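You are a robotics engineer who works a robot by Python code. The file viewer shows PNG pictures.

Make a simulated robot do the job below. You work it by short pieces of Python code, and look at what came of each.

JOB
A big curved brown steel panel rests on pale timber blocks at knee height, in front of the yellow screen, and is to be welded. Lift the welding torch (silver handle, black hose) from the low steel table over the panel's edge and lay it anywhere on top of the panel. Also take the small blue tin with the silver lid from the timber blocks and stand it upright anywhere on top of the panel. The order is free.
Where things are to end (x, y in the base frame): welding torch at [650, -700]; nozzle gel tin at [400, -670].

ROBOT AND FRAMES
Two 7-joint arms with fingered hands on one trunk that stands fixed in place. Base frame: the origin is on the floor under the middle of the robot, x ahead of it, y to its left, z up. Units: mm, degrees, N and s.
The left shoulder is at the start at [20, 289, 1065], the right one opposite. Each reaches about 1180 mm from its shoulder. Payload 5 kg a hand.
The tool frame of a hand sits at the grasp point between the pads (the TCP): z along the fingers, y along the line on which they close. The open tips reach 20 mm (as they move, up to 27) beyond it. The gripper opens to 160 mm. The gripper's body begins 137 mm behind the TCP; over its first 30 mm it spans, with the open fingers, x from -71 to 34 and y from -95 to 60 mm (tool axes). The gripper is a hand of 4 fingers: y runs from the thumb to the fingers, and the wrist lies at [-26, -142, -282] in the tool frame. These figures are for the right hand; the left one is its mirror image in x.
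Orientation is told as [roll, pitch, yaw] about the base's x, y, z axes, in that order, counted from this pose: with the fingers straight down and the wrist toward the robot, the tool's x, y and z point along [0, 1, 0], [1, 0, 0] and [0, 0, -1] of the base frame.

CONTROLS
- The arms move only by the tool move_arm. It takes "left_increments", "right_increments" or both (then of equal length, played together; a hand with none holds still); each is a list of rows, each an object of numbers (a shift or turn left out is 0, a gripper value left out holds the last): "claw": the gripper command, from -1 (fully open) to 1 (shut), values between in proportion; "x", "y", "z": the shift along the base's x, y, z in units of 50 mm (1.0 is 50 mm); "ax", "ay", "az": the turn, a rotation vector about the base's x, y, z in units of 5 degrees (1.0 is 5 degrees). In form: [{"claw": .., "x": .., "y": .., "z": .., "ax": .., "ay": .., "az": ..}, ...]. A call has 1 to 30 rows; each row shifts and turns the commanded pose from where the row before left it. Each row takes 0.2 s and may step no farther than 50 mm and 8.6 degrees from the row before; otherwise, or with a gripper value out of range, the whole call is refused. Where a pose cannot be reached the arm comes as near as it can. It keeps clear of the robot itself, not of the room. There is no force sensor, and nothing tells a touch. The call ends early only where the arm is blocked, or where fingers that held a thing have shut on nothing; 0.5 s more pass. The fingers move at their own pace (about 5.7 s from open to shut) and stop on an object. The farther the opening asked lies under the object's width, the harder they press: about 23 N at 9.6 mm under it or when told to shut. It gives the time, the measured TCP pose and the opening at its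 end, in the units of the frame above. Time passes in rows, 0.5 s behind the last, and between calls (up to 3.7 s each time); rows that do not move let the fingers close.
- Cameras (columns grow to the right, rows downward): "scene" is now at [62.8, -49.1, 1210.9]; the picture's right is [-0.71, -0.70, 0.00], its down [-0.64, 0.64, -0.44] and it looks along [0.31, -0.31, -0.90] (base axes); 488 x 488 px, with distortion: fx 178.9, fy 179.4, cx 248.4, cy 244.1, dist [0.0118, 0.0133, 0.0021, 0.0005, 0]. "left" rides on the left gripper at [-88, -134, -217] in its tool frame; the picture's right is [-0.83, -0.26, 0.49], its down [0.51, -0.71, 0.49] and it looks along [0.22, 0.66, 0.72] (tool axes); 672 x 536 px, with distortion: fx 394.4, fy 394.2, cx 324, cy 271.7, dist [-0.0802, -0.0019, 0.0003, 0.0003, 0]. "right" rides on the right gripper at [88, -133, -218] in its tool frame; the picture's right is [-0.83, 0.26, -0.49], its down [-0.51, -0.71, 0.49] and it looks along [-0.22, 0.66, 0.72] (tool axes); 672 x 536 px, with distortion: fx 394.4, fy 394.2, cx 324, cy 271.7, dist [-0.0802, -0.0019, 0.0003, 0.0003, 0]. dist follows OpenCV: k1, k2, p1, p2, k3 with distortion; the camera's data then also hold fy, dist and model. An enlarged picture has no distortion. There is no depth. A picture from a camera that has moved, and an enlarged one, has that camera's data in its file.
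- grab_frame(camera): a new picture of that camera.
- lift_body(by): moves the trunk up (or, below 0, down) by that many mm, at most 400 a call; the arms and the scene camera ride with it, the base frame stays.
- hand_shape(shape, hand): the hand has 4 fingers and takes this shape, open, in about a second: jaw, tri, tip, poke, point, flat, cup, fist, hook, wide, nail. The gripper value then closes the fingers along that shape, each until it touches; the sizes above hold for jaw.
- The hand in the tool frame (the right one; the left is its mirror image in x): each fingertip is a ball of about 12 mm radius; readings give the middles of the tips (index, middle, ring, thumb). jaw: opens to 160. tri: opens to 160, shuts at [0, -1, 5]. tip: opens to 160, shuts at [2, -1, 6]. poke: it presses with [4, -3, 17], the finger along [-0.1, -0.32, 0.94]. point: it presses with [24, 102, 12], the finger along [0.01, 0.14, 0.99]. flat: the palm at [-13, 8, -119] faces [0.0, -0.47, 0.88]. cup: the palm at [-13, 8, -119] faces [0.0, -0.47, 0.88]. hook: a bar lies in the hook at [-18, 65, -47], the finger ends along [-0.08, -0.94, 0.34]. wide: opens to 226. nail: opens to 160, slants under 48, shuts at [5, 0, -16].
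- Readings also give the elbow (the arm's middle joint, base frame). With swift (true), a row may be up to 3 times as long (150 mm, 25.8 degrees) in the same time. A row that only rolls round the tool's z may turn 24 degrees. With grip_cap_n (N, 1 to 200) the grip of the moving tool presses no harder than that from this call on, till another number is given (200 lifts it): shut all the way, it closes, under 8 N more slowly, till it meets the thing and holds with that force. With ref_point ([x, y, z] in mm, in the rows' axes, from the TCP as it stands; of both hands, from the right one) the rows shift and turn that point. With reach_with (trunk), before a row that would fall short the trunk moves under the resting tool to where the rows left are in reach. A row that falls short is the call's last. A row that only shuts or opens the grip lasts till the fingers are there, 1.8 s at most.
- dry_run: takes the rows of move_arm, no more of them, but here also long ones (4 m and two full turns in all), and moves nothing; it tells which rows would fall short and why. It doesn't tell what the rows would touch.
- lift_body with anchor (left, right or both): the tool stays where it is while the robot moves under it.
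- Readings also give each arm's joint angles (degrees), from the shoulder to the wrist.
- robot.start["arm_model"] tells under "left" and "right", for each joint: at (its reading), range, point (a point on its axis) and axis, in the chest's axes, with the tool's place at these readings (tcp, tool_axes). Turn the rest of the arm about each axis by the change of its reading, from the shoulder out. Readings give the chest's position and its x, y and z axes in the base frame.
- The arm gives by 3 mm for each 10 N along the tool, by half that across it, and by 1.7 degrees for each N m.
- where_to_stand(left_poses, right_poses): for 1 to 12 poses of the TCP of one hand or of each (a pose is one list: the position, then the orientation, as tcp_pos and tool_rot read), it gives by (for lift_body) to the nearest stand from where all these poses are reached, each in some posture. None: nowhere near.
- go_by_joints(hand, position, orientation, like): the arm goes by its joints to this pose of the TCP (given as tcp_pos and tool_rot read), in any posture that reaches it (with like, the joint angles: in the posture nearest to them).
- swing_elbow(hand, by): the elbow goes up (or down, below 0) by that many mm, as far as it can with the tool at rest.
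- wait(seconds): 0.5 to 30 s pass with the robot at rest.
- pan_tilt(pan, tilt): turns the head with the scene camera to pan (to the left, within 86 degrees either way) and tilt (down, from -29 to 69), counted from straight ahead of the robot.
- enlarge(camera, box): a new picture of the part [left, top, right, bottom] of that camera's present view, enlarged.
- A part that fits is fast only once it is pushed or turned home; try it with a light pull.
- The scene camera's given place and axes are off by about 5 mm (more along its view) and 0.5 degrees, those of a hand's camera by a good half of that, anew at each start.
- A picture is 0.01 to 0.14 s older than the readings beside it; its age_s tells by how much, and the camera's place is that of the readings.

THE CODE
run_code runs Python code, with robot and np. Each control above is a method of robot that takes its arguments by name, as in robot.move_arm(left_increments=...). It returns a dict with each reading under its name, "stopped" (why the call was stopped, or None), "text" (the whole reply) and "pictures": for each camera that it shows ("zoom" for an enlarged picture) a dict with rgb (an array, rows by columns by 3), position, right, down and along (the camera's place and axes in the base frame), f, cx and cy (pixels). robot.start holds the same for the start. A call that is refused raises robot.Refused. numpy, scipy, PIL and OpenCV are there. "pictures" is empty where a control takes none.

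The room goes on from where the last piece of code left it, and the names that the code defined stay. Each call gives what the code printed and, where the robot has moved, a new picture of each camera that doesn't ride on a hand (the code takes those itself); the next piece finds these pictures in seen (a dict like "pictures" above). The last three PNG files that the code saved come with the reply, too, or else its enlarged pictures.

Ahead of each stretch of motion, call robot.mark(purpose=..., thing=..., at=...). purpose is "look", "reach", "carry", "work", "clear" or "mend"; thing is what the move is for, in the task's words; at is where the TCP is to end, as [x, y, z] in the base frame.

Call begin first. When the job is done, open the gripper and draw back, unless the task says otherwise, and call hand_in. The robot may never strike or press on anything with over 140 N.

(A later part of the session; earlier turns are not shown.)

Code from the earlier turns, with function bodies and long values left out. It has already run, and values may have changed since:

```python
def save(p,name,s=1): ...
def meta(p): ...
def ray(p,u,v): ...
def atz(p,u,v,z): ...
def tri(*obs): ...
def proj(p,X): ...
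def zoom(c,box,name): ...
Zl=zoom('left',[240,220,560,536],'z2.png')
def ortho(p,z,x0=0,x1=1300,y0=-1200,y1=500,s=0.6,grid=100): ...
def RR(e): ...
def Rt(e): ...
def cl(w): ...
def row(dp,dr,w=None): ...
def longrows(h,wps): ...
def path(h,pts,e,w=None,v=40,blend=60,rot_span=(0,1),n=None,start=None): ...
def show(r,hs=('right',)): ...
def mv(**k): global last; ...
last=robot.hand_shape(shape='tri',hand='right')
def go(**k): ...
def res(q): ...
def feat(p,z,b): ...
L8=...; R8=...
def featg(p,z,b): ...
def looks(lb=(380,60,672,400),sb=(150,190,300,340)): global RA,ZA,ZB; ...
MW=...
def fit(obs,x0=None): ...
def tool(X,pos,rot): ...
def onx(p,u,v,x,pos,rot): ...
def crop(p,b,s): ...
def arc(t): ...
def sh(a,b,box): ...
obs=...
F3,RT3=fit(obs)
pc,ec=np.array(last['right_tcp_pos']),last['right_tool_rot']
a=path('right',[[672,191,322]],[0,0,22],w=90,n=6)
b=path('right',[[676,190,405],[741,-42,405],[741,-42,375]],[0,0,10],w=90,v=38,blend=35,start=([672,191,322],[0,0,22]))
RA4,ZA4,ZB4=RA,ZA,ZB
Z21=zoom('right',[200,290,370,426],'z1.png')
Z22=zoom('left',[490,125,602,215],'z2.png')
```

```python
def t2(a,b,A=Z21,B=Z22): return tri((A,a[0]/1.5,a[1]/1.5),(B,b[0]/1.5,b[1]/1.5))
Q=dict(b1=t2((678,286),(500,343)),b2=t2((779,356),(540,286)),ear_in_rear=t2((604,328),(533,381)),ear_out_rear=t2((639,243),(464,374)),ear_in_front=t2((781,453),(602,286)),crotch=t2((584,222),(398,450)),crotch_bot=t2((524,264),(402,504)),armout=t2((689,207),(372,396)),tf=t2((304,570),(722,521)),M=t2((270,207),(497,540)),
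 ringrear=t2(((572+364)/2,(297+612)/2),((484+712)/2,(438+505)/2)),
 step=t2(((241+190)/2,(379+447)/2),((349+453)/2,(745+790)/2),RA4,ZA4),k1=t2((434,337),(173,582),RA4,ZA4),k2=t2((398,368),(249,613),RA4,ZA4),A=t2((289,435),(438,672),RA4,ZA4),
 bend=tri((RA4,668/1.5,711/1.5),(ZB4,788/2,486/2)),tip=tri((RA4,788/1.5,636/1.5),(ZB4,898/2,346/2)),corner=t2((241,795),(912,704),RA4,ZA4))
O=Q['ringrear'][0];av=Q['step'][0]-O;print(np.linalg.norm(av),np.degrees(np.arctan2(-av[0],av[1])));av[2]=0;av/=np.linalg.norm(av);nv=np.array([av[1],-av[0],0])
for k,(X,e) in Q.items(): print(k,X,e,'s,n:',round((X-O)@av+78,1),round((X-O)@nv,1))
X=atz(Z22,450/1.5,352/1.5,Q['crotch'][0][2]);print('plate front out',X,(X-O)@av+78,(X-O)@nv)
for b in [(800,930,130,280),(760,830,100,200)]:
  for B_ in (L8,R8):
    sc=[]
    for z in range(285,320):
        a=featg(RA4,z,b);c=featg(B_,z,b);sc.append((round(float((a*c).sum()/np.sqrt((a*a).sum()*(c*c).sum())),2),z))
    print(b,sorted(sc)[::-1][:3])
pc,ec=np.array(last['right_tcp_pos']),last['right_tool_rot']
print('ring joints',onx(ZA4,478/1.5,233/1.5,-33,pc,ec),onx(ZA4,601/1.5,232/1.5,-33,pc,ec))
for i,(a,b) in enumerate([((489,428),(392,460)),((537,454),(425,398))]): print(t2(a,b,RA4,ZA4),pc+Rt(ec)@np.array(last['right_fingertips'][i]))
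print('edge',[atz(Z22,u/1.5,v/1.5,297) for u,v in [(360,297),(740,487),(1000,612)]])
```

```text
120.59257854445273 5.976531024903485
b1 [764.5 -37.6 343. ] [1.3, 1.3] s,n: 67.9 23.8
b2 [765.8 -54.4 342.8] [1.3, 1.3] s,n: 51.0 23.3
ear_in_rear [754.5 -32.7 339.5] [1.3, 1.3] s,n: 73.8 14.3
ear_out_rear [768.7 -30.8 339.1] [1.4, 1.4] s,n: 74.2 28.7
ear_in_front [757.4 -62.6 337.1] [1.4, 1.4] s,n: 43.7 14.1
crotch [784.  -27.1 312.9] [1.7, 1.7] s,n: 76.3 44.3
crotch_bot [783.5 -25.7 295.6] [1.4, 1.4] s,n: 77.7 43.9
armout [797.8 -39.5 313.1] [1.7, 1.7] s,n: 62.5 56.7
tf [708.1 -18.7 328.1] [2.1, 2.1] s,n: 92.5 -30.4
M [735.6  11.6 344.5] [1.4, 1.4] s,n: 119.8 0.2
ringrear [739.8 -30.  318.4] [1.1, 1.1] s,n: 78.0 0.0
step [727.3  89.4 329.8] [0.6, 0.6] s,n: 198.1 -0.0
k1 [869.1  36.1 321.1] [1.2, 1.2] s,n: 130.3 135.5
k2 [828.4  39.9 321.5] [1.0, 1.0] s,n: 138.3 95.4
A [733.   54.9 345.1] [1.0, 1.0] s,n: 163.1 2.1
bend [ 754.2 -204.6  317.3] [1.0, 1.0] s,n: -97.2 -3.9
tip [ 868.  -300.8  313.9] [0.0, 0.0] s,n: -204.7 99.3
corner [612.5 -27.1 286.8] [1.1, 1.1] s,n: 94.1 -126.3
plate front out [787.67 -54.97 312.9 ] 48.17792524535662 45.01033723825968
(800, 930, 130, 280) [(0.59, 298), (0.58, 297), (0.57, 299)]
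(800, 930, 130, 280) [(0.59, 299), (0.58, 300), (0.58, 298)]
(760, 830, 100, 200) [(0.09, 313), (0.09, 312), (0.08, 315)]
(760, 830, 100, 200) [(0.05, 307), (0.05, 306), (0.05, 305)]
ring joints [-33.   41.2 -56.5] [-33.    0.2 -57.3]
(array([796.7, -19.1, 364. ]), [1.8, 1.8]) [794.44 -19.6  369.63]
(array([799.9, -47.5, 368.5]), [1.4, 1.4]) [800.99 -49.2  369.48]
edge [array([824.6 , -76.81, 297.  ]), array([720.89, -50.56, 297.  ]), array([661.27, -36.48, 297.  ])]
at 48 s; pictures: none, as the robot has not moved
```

```python
robot.mark(purpose='mend',thing='welding torch',at=[738,-25,319])
last=robot.hand_shape(shape='tip',hand='right');show(last)
go(right_increments=[{'claw':cl(57)}]+path('right',[[738,-26,366]],[0,0,15],w=57,n=9))
looks(lb=(470,90,620,210),sb=(205,215,285,295))
```

```text
t 48.4 stopped None chest [8.8, 2.9, 1063.6]
right [740.8, -44.7, 374.7] [0.1, -0.4, 10.1] 155.9 [[1.0, 91.8, 3.5], [-16.1, -5.7, -71.0], [-43.8, -10.8, -85.3], [0.2, -93.1, 3.1]] [82.2, 7.4, 40.1, 73.6, 32.5, 33.7, -69.4] [459.6, -325.9, 979.9]
t 53.5 stopped None chest [8.8, 3.0, 1063.6]
right [737.2, -24.5, 366.5] [-0.1, 0.2, 15.0] 56.4 [[-0.1, 41.3, 5.6], [-15.9, -5.3, -74.5], [-44.8, -10.9, -87.5], [0.3, -43.1, 4.3]] [81.7, 5.3, 38.7, 71.0, 32.9, 29.6, -72.1] [459.1, -308.0, 972.8]
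["right joints allow a turn about the tool's z of: [80.0, -70.0]"]
at 53 s; pictures: scene, r.png, z1.png, z2.png
```

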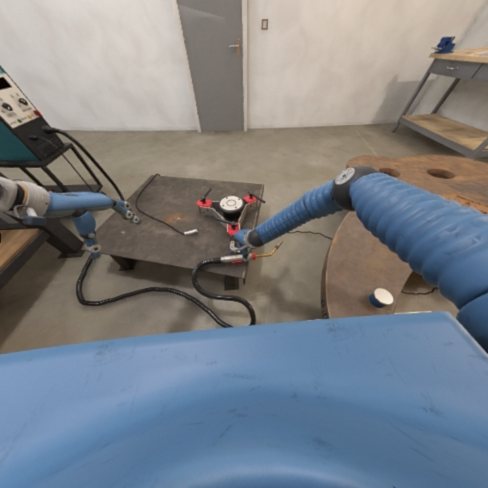

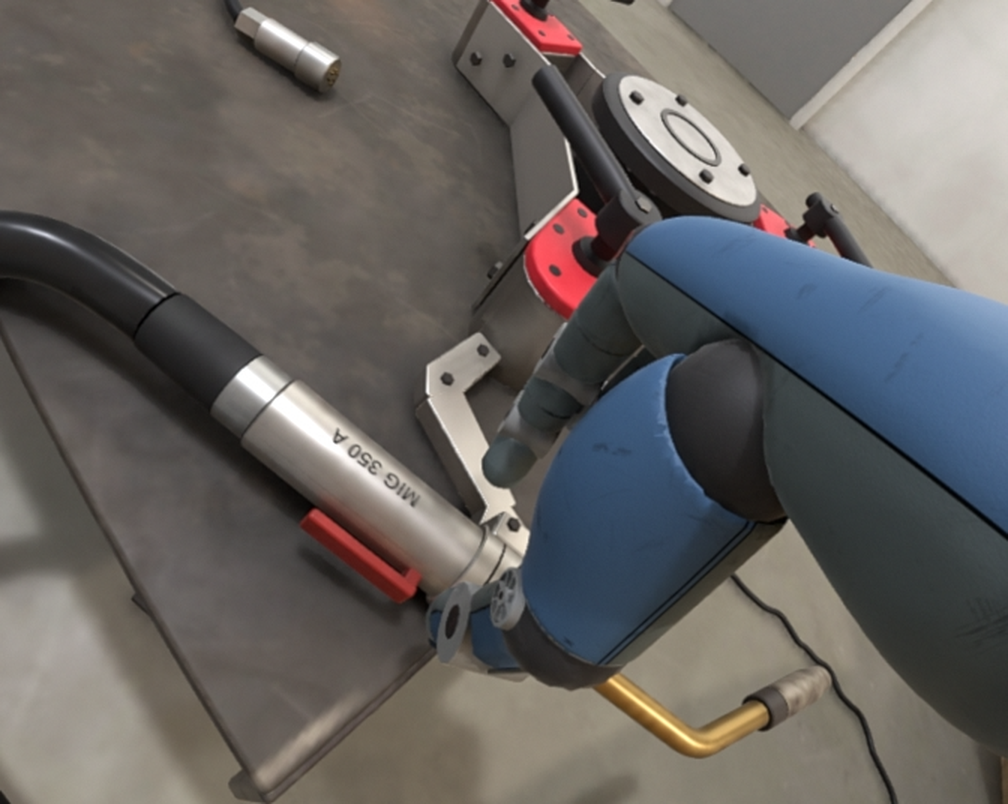

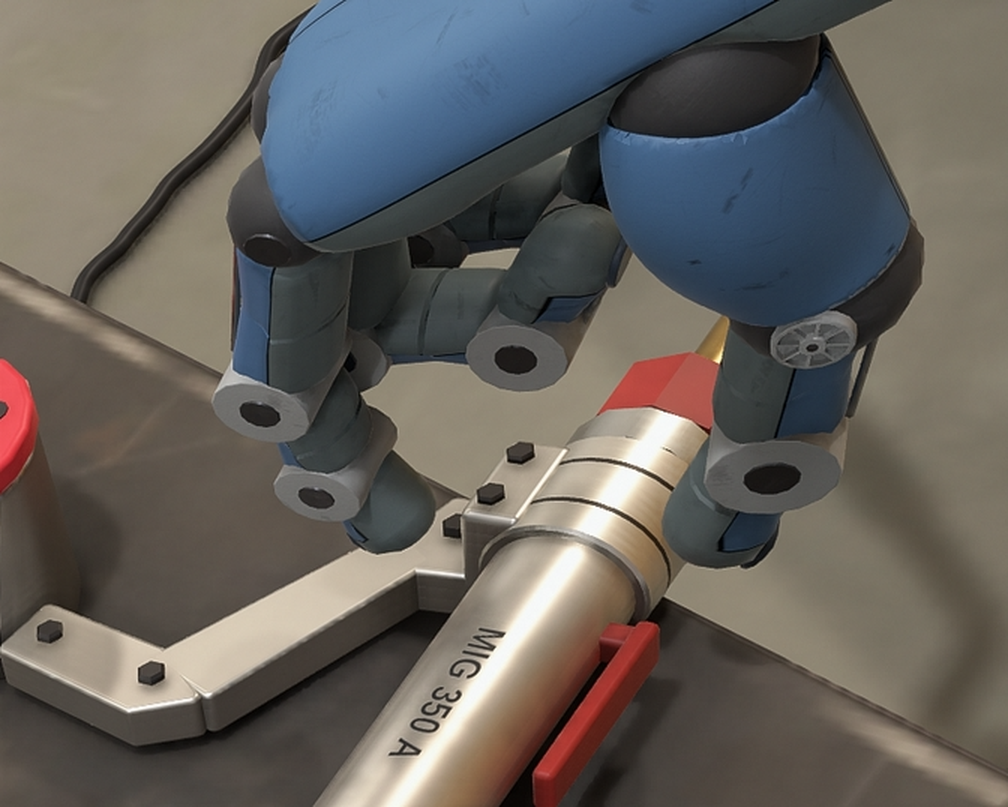

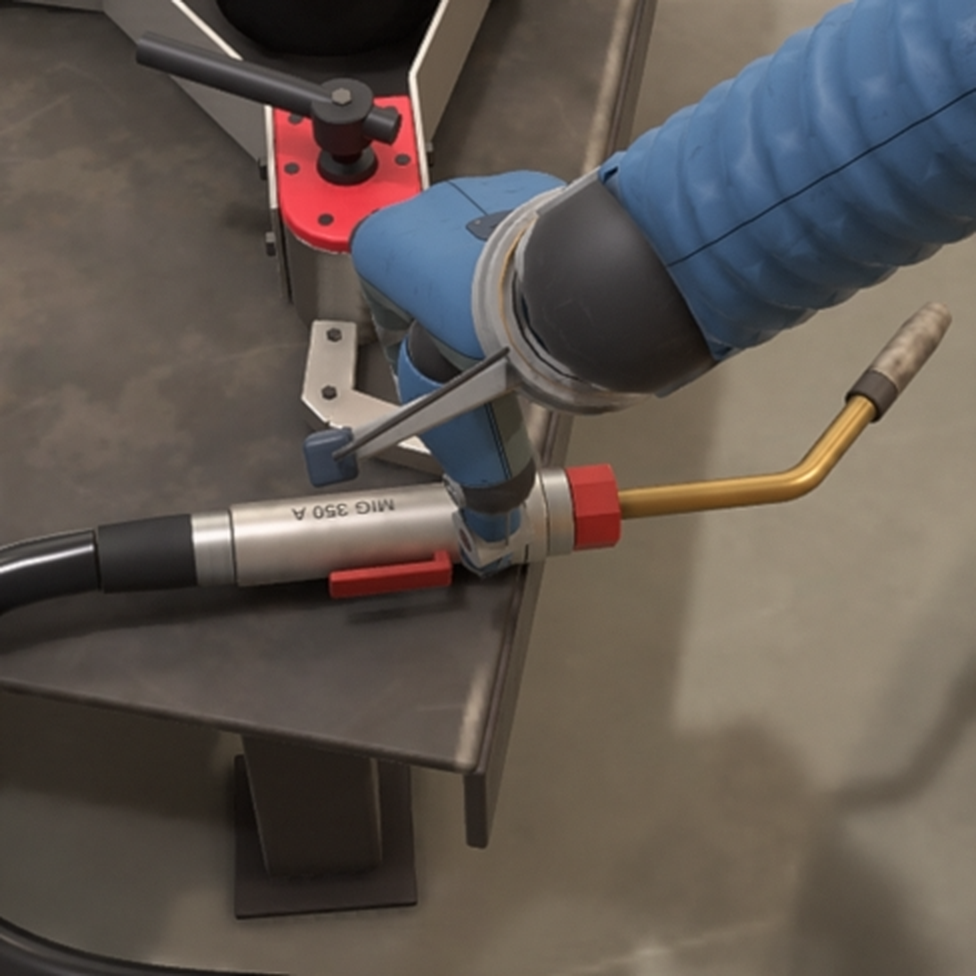

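```python
RA5,ZA5,ZB5=RA,ZA,ZB
pc,ec=np.array(last['right_tcp_pos']),last['right_tool_rot']
def sn(X): return np.array([(X-O)@av+78,(X-O)@nv,X[2]]).round(1)
for n,a,b in [('index',(504,464),(395,514)),('b1',(513,523),(490,492)),('k2',(446,378),(152,670)),('k1',(483,350),(50,629)),('M',(411,497),(486,640)),('crotch',(489,510),(414,570)),('tf',(419,584),(653,624)),('thumb ip',(451,621),(773,479)),('thumb mcp',(501,600),(812,347))]:
    X,e=t2(a,b,RA5,ZA5);print(n,X,e,sn(X),tool(X,pc,ec))
for i in (0,3): X=pc+Rt(ec)@np.array(last['right_fingertips'][i]);print(i,sn(X),proj(RA5,X)*1.5,proj(ZA5,X)*1.5,proj(ZB5,X)*2)
print('mid dip',onx(ZA5,515/1.5,359/1.5,-3,pc,ec),'idx dip',onx(ZA5,316/1.5,497/1.5,15,pc,ec),'idx pip',onx(ZA5,260/1.5,413/1.5,24,pc,ec))
print('b1 by right cam only',sn(tri((RA5,513/1.5,523/1.5),(Z21,678/1.5,286/1.5),(ZA5,490/1.5,492/1.5))[0]))
print('scene M',sn(tri((RA5,411/1.5,497/1.5),(ZA5,486/1.5,640/1.5),(ZB5,386/2,504/2))[0]))
```

```text
index [776.5 -11.5 358.1] [1.9, 1.9] [ 92.6  38.4 358.1] [ 2.4 41.4  8.3]
b1 [763.  -35.3 345.8] [1.1, 1.1] [ 70.3  22.5 345.8] [-17.1  22.2  20.7]
k2 [826.9  41.1 323.5] [0.8, 0.8] [139.6  94.  323.5] [ 40.2 103.8  42.6]
k1 [868.   37.  322.5] [1.0, 1.0] [131.3 134.5 322.5] [ 25.6 142.4  43.5]
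M [735.7  12.3 343.8] [1.1, 1.1] [120.5   0.3 343.8] [36.   8.2 22.6]
crotch [785.1 -28.6 310.6] [0.9, 0.9] [ 74.7  45.2 310.6] [-16.3  45.4  55.8]
tf [708.5 -16.9 331.4] [3.6, 3.6] [ 94.3 -29.8 331.4] [ 14.8 -25.6  35.2]
thumb ip [680.5 -25.  387.7] [0.9, 0.9] [ 89.1 -58.5 387.7] [ 14.2 -55.  -21. ]
thumb mcp [670.  -20.1 440.3] [0.3, 0.3] [ 95.1 -68.4 440.3] [ 21.5 -64.  -73.6]
0 [ 90.1  38.8 360.8] [[507.57 466.14]] [[393.89 495.58]] [[428.78 420.74]]
3 [ 77.3 -44.6 362.3] [[459.45 623.73]] [[730.8  502.49]] [[482.89 549.32]]
mid dip [ -3.    7.6 -45.4] idx dip [15.  56.3 -9.9] idx pip [ 24.   63.3 -53.1]
b1 by right cam only [ 68.9  23.6 344.5]
scene M [119.4   1.6 343.5]
at 53 s; pictures: none, as the robot has not moved
```

```python
G=[737.5,-24.3,319]
robot.mark(purpose='mend',thing='welding torch',at=G)
ok=go(right_increments=path('right',[G],[0,0,16.3],w=57,n=6))
ZA6=robot.enlarge(camera='left',box=[470,100,620,220])['pictures']['zoom']
if ok and last['stopped'] is None and np.linalg.norm(np.array(last['right_tcp_pos'])-G)<3.5:
    mv(right_increments=[{'claw':cl(10)},{}])
looks(lb=(470,100,620,220),sb=(205,215,285,295))
```

```text
t 55.3 stopped None chest [7.3, 3.8, 1064.3]
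right [735.4, -24.3, 321.7] [0.2, 0.0, 16.5] 54.1 [[0.9, 35.8, 5.4], [-15.9, -5.3, -74.5], [-44.8, -10.9, -87.5], [0.4, -42.0, 5.6]] [76.2, 3.8, 38.3, 63.8, 29.3, 26.0, -71.2] [449.2, -295.8, 931.3]
["right joints allow a turn about the tool's z of: [70.0, -60.0]"]
t 57.0 stopped None chest [7.6, 3.7, 1064.3]
right [738.4, -24.6, 321.9] [0.4, -0.2, 15.9] 32.4 [[3.6, 26.7, 8.1], [-14.7, -5.9, -89.5], [-45.3, -8.4, -100.9], [1.2, -34.5, 5.5]] [76.2, 3.9, 38.5, 63.7, 29.3, 26.4, -70.9] [449.2, -295.8, 931.3]
at 57 s; pictures: scene, r.png, z1.png, z2.png
```

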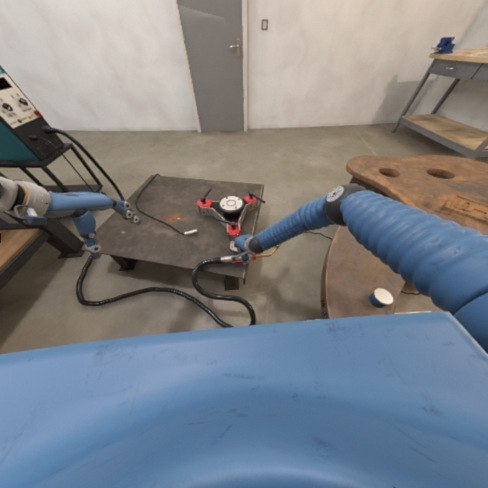

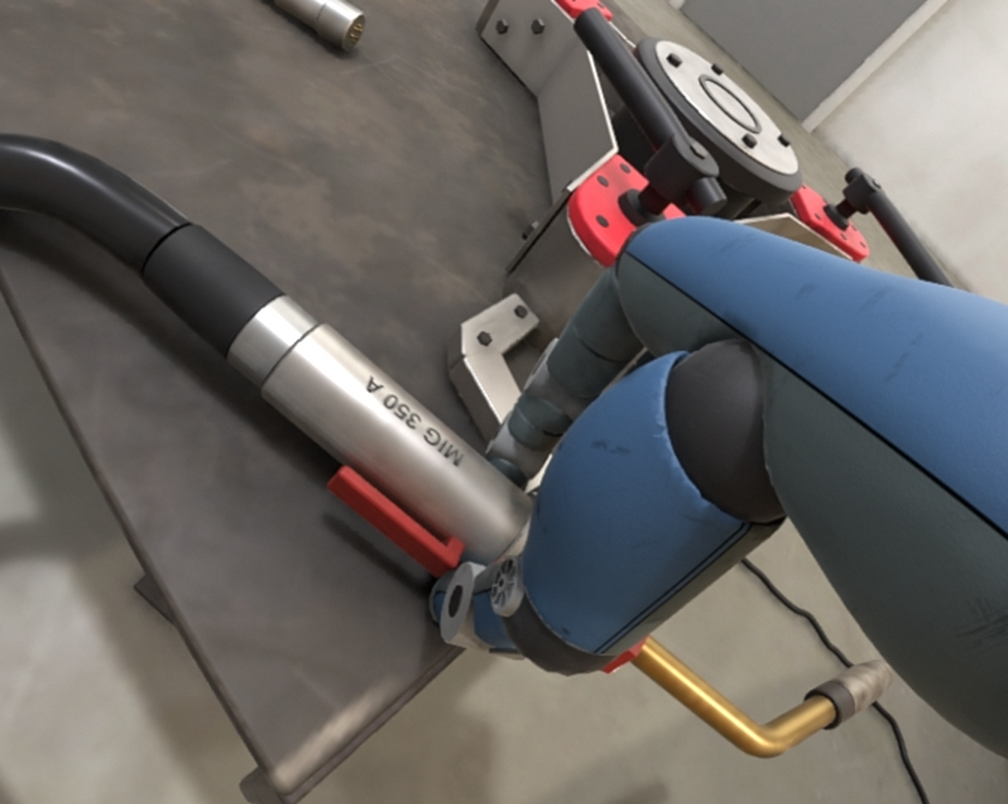

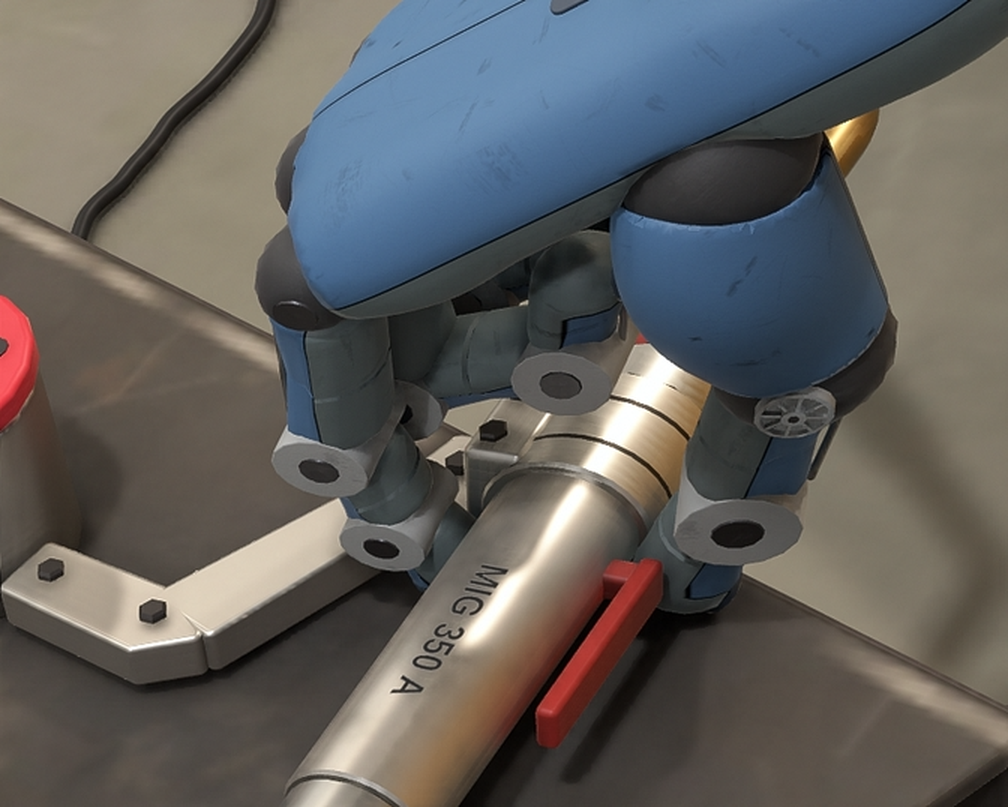

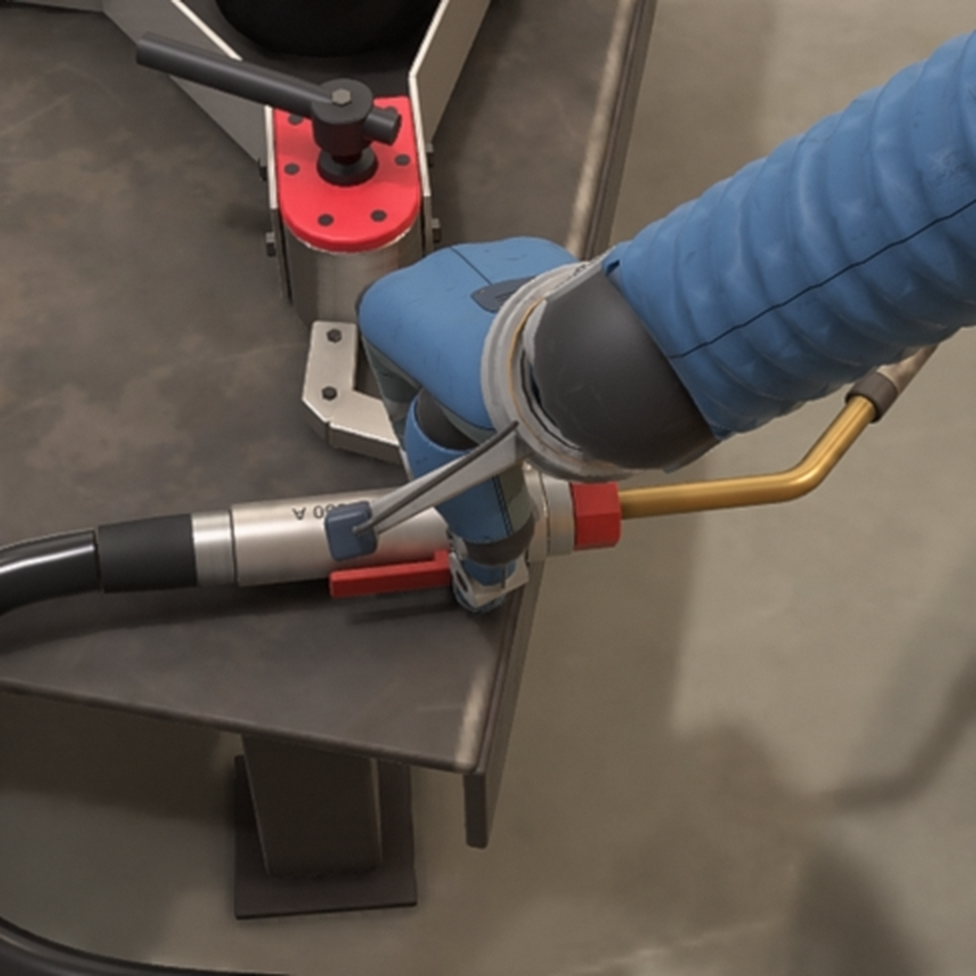

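```python
RA7,ZA7,ZB7=RA,ZA,ZB
robot.mark(purpose='carry',thing='welding torch',at=[652,-712,385])
go(right_increments=path('right',[[726,-24,352]],[0,0,16],w=0,n=6))
looks(lb=(470,100,620,220),sb=(185,205,295,315))
```

```text
t 58.7 stopped None chest [8.7, 2.8, 1064.5]
right [725.0, -24.1, 348.3] [-0.1, 0.3, 16.0] 31.5 [[0.6, 30.0, 6.4], [-15.0, -2.9, -91.4], [-45.6, -7.3, -103.2], [3.1, -31.7, 4.7]] [79.9, 5.6, 39.0, 70.8, 30.0, 29.7, -71.2] [455.3, -312.4, 961.6]
["right joints allow a turn about the tool's z of: [80.0, -70.0]"]
at 59 s; pictures: scene, r.png, z1.png, z2.png
```

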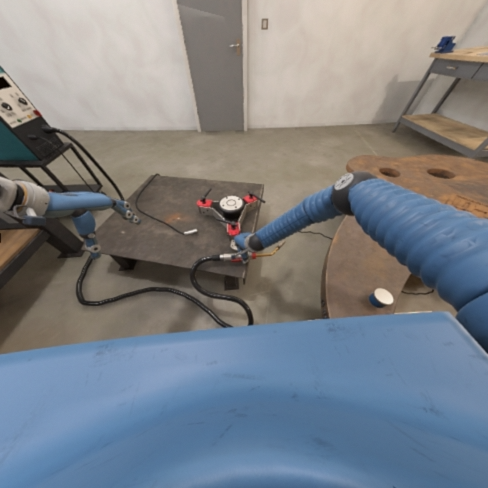

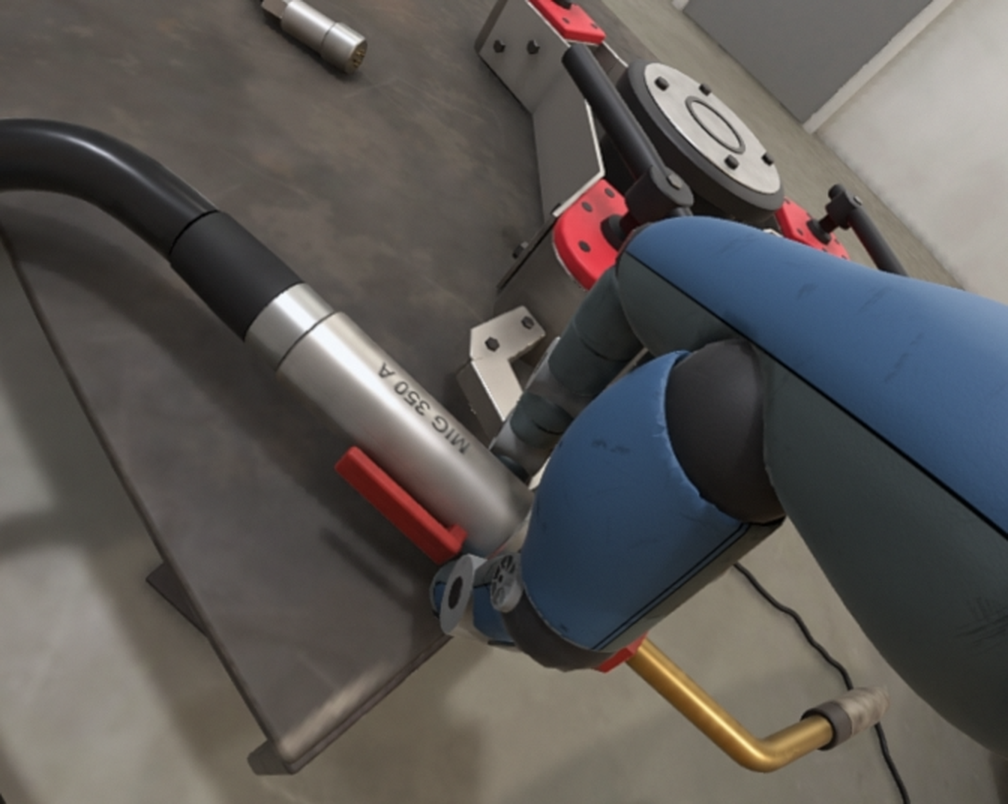

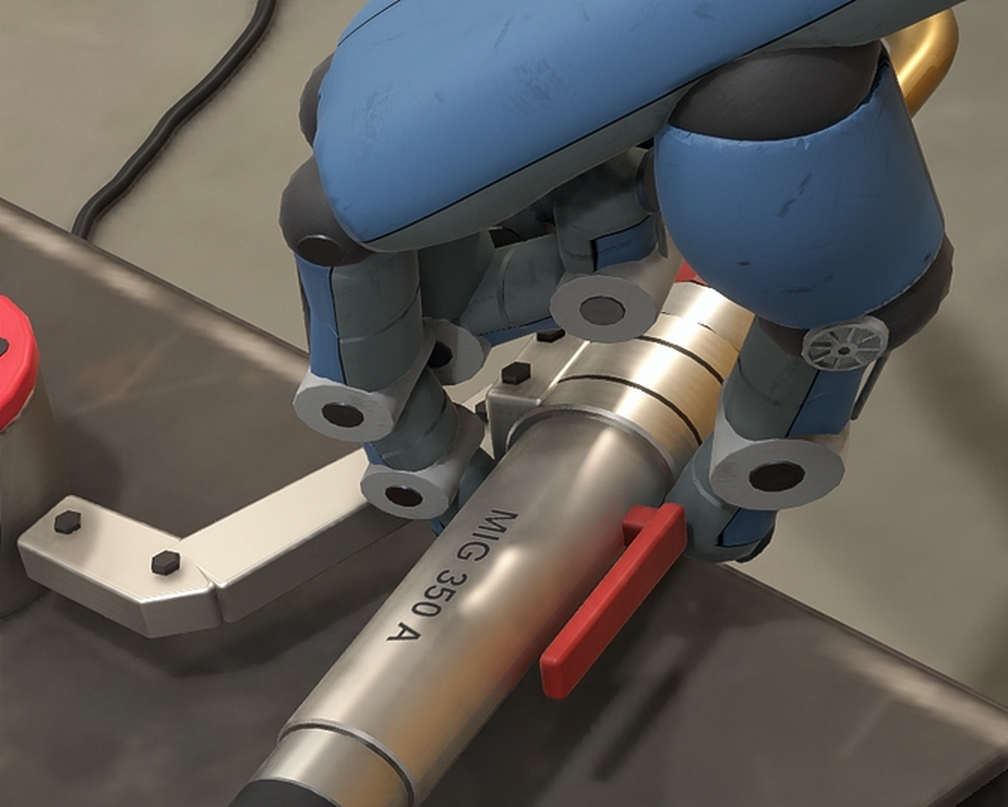

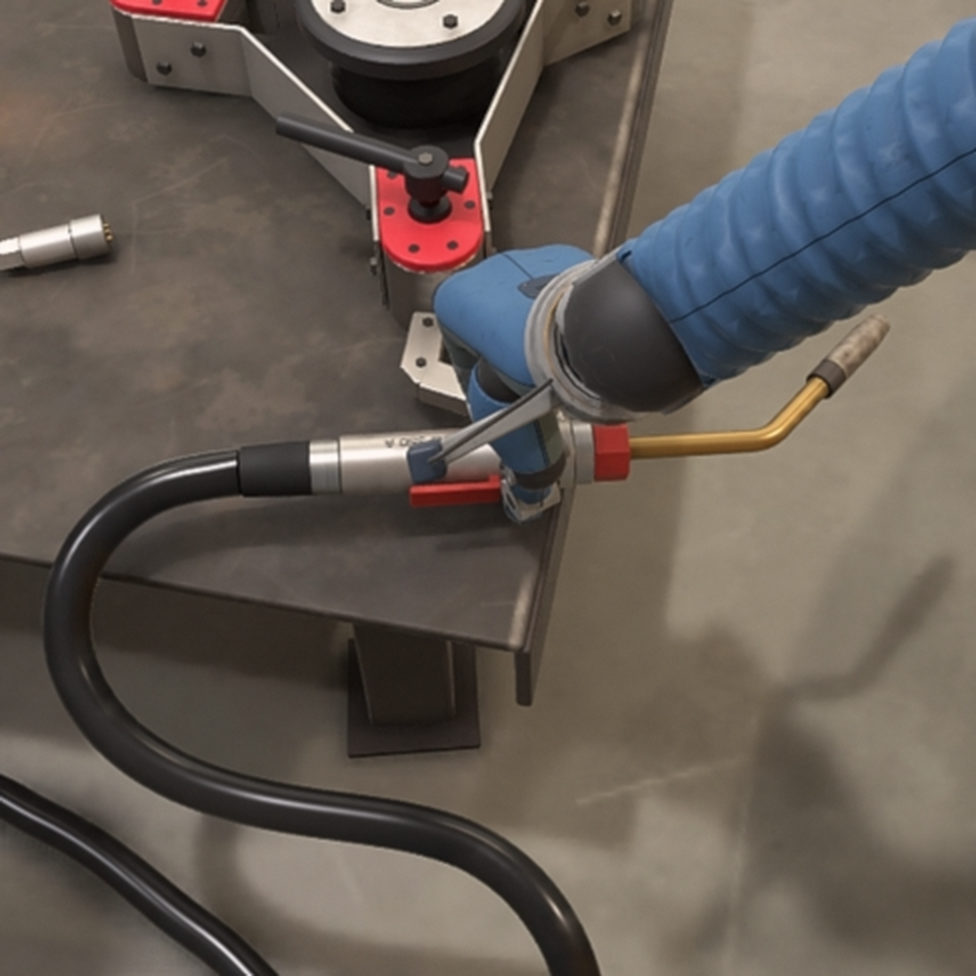

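```python
RA8=RA
robot.mark(purpose='carry',thing='welding torch',at=[652,-712,385])
go(right_increments=path('right',[[700,-34,450]],[0,0,17],w=0,n=9))
looks(lb=(460,50,672,260),sb=(175,205,305,335))
```

```text
t 61.4 stopped None chest [9.3, 2.6, 1063.3]
right [700.9, -34.5, 451.9] [-0.4, -0.1, 17.2] 31.6 [[2.4, 28.8, 6.8], [-15.0, -2.9, -91.4], [-45.6, -7.3, -103.2], [-0.2, -31.7, 5.4]] [91.7, 11.2, 40.1, 89.0, 31.5, 35.9, -71.3] [464.5, -353.5, 1050.2]
["right joints allow a turn about the tool's z of: [120.0, -100.0]"]
at 61 s; pictures: scene, r.png, z1.png, z2.png
```

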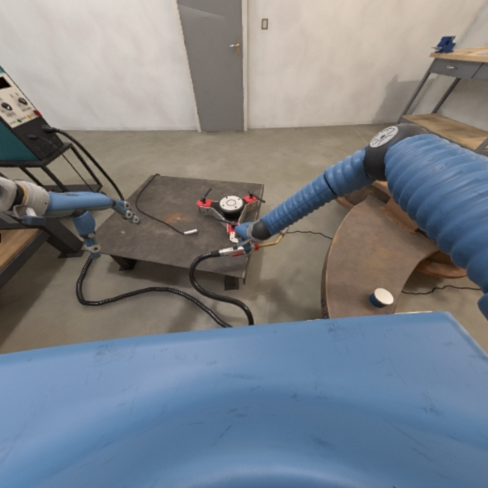

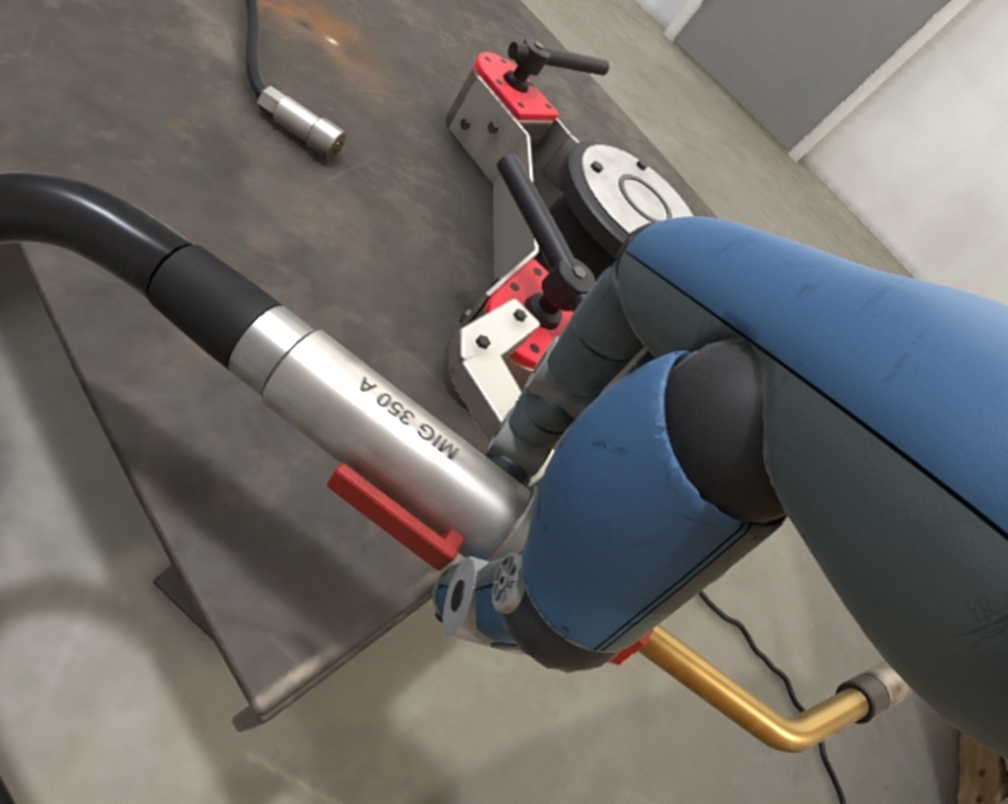

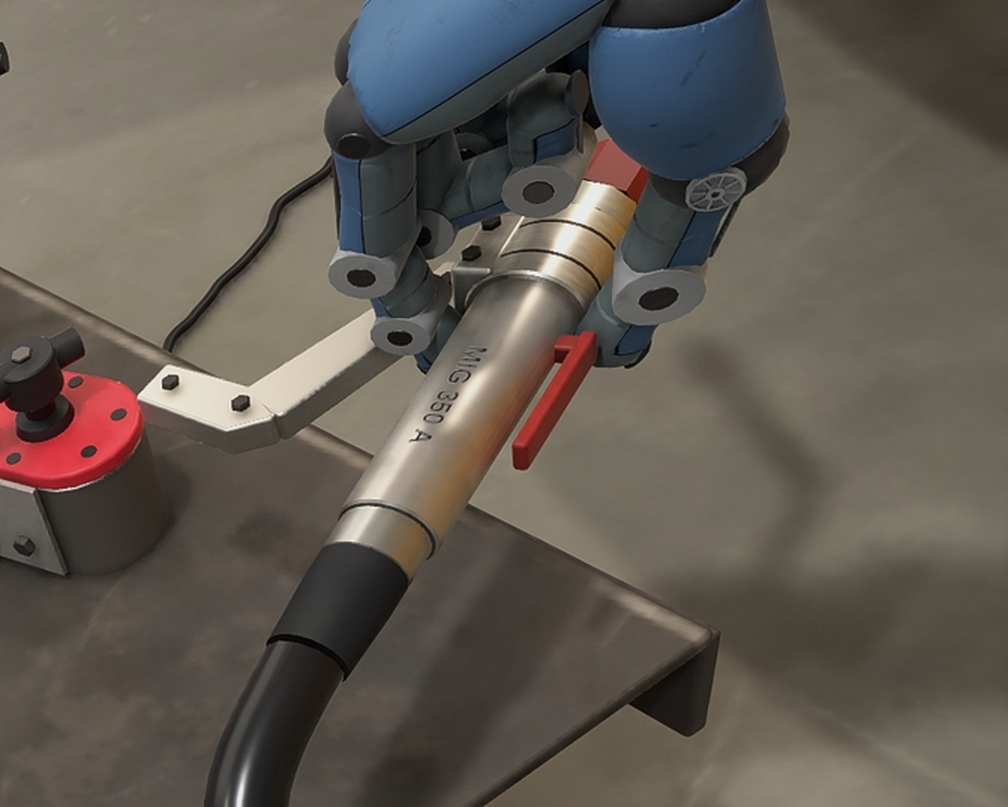

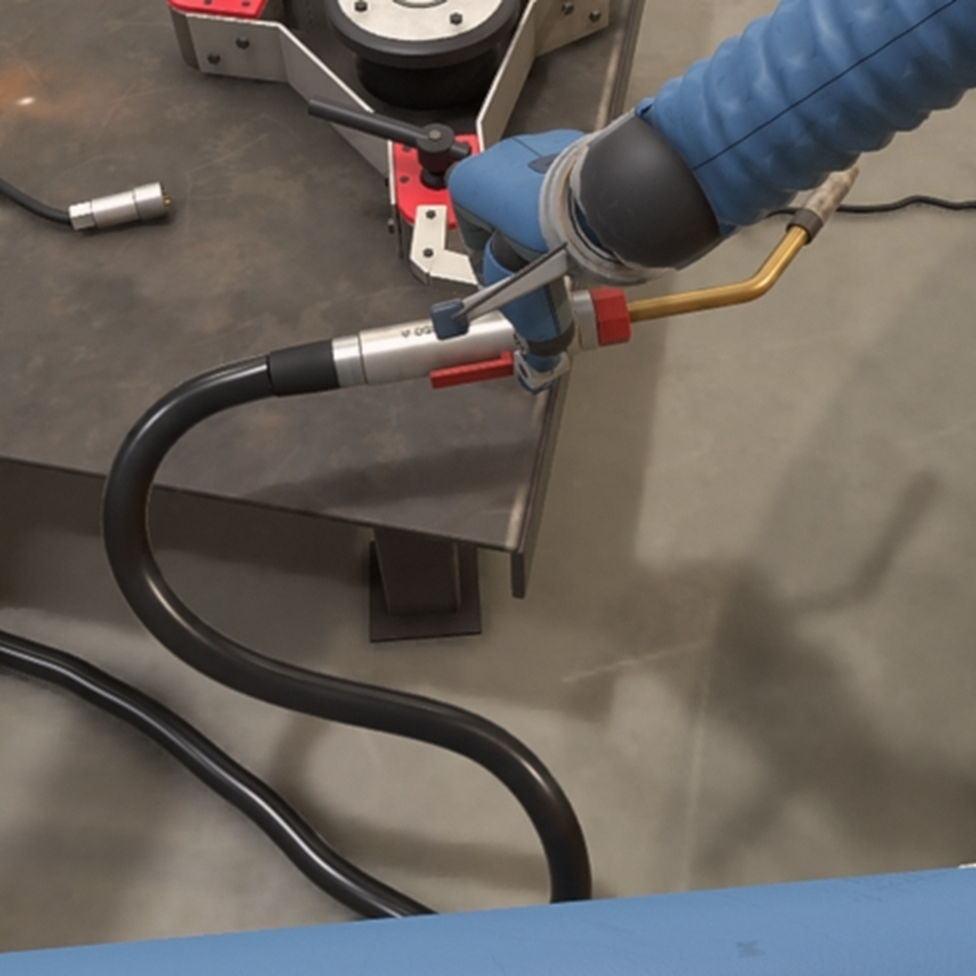

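```python
RA9=RA
robot.mark(purpose='carry',thing='welding torch',at=[652,-712,385])
go(right_increments=path('right',[[675,-400,462]],[0,0,10],w=0,n=15))
looks(lb=(480,0,672,200),sb=(200,190,350,340))
```

```text
t 65.0 stopped None chest [8.2, -0.1, 1065.9]
right [674.9, -400.5, 460.6] [0.3, 0.1, 10.1] 31.5 [[1.6, 28.3, 6.8], [-15.0, -2.9, -91.4], [-45.6, -7.3, -103.2], [3.5, -31.8, 4.7]] [97.5, 47.3, 31.5, 96.2, 13.3, 21.3, -73.9] [339.6, -607.5, 1080.9]
["right joints allow a turn about the tool's z of: [190.0, -130.0]"]
at 65 s; pictures: scene, r.png, z1.png, z2.png
```

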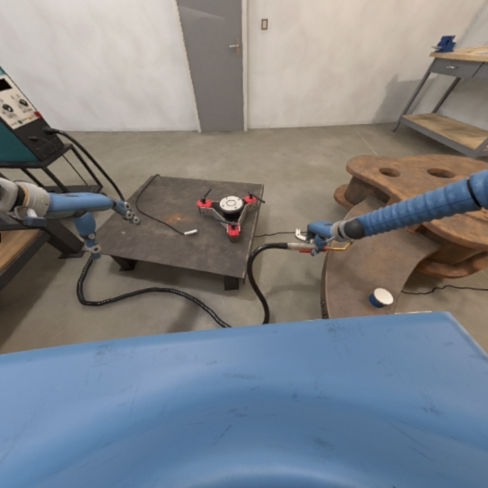

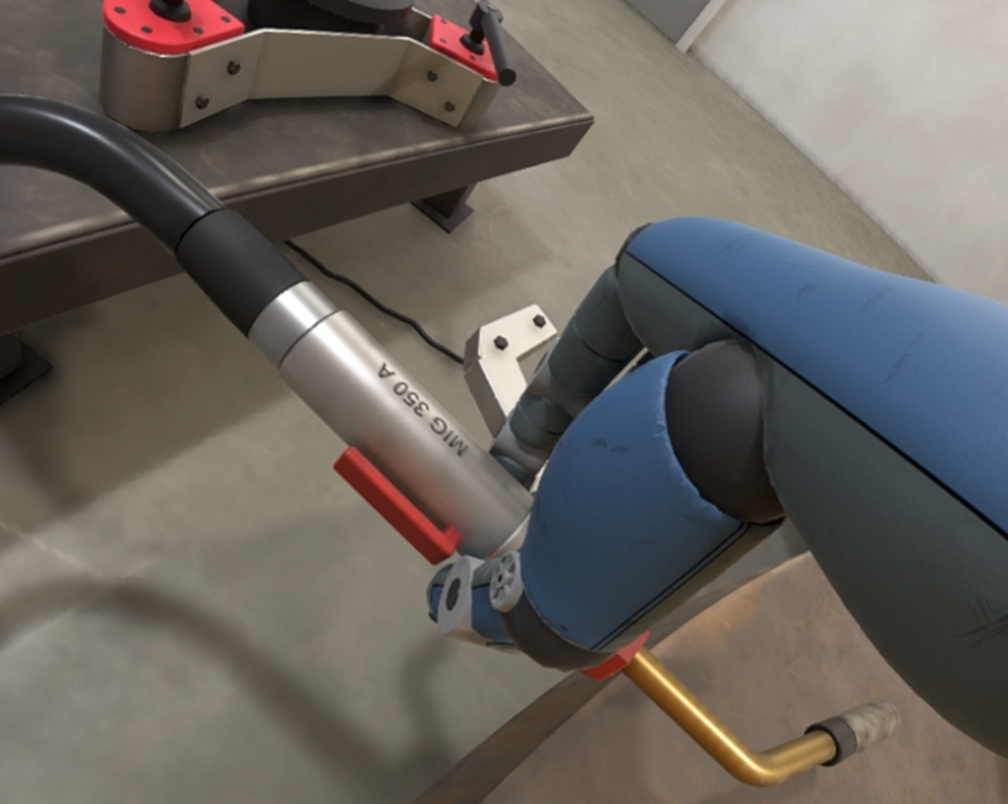

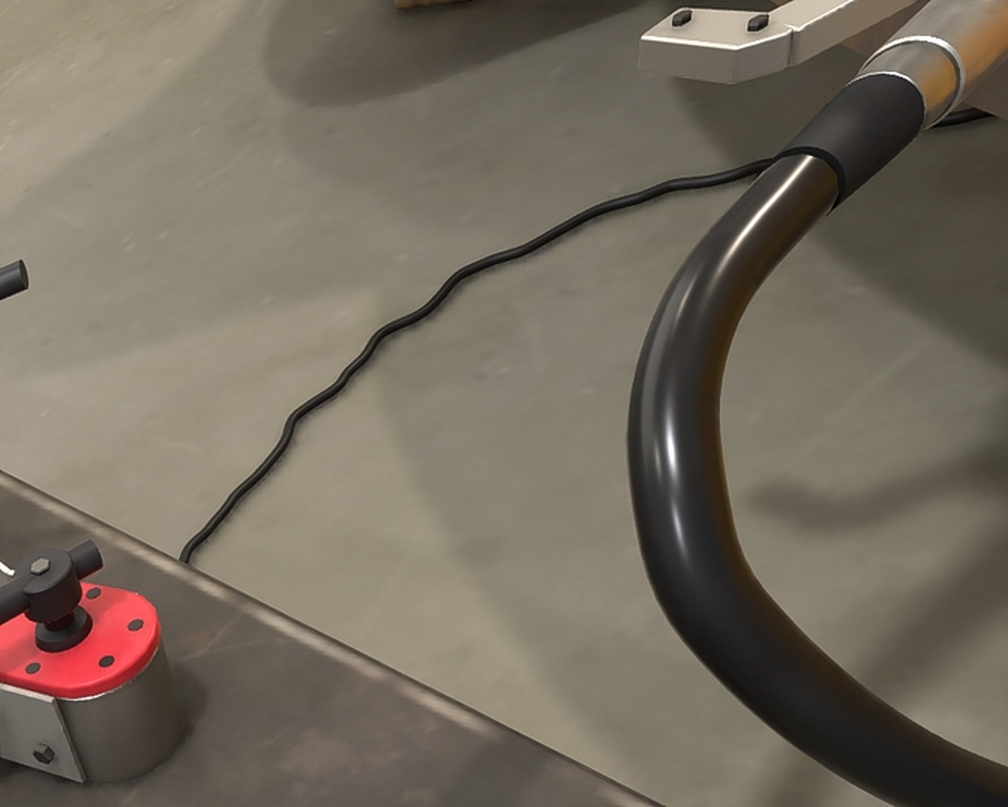

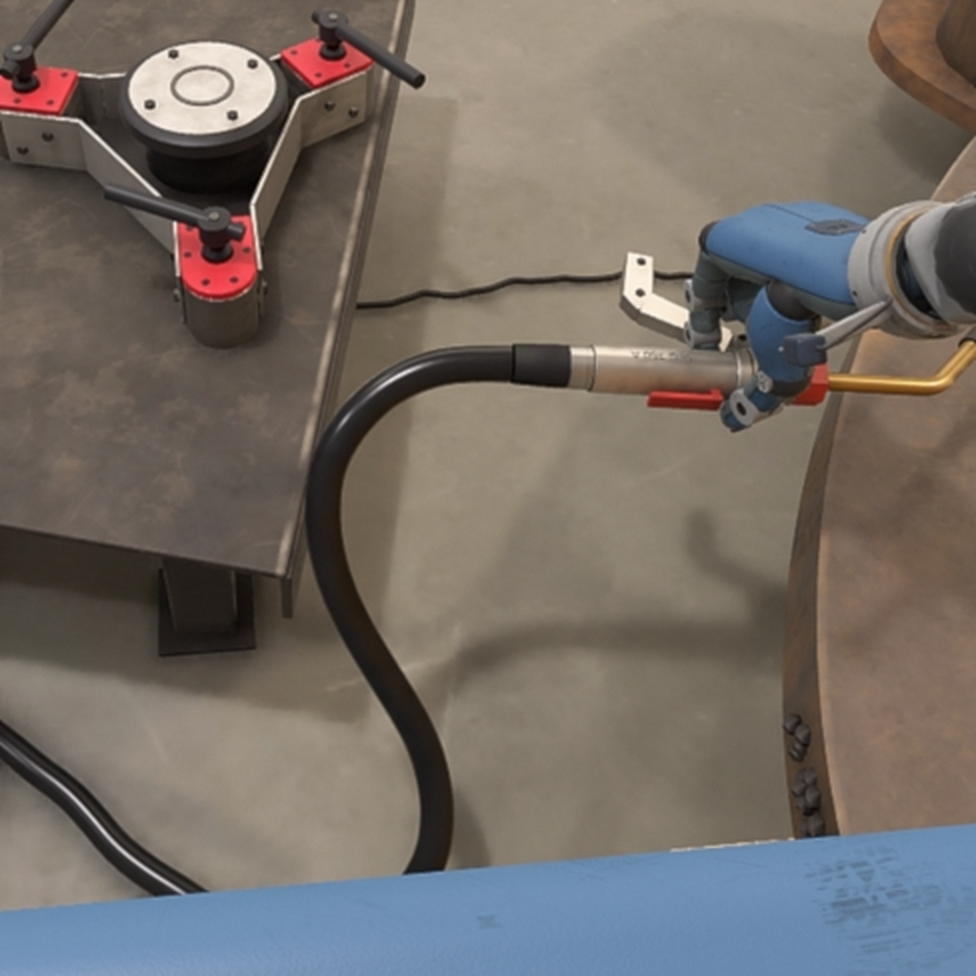

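```python
RA10=RA
robot.mark(purpose='carry',thing='welding torch',at=[650,-708,383])
go(right_increments=path('right',[[652,-690,450],[650,-708,412]],[0,0,13],w=0,n=16,blend=40))
looks(lb=(480,0,672,200),sb=(240,180,400,340))
```

```text
t 68.7 stopped None chest [8.3, -2.0, 1066.3]
right [650.2, -707.6, 409.5] [-0.2, 0.3, 12.9] 31.0 [[2.2, 29.0, 6.9], [-15.0, -2.9, -91.4], [-45.6, -7.3, -103.2], [8.7, -32.3, 4.7]] [79.0, 62.3, 45.4, 61.2, 4.2, -15.8, -85.6] [243.8, -670.8, 998.7]
["right joints allow a turn about the tool's z of: [150.0, -30.0]"]
at 69 s; pictures: scene, r.png, z1.png, z2.png
```

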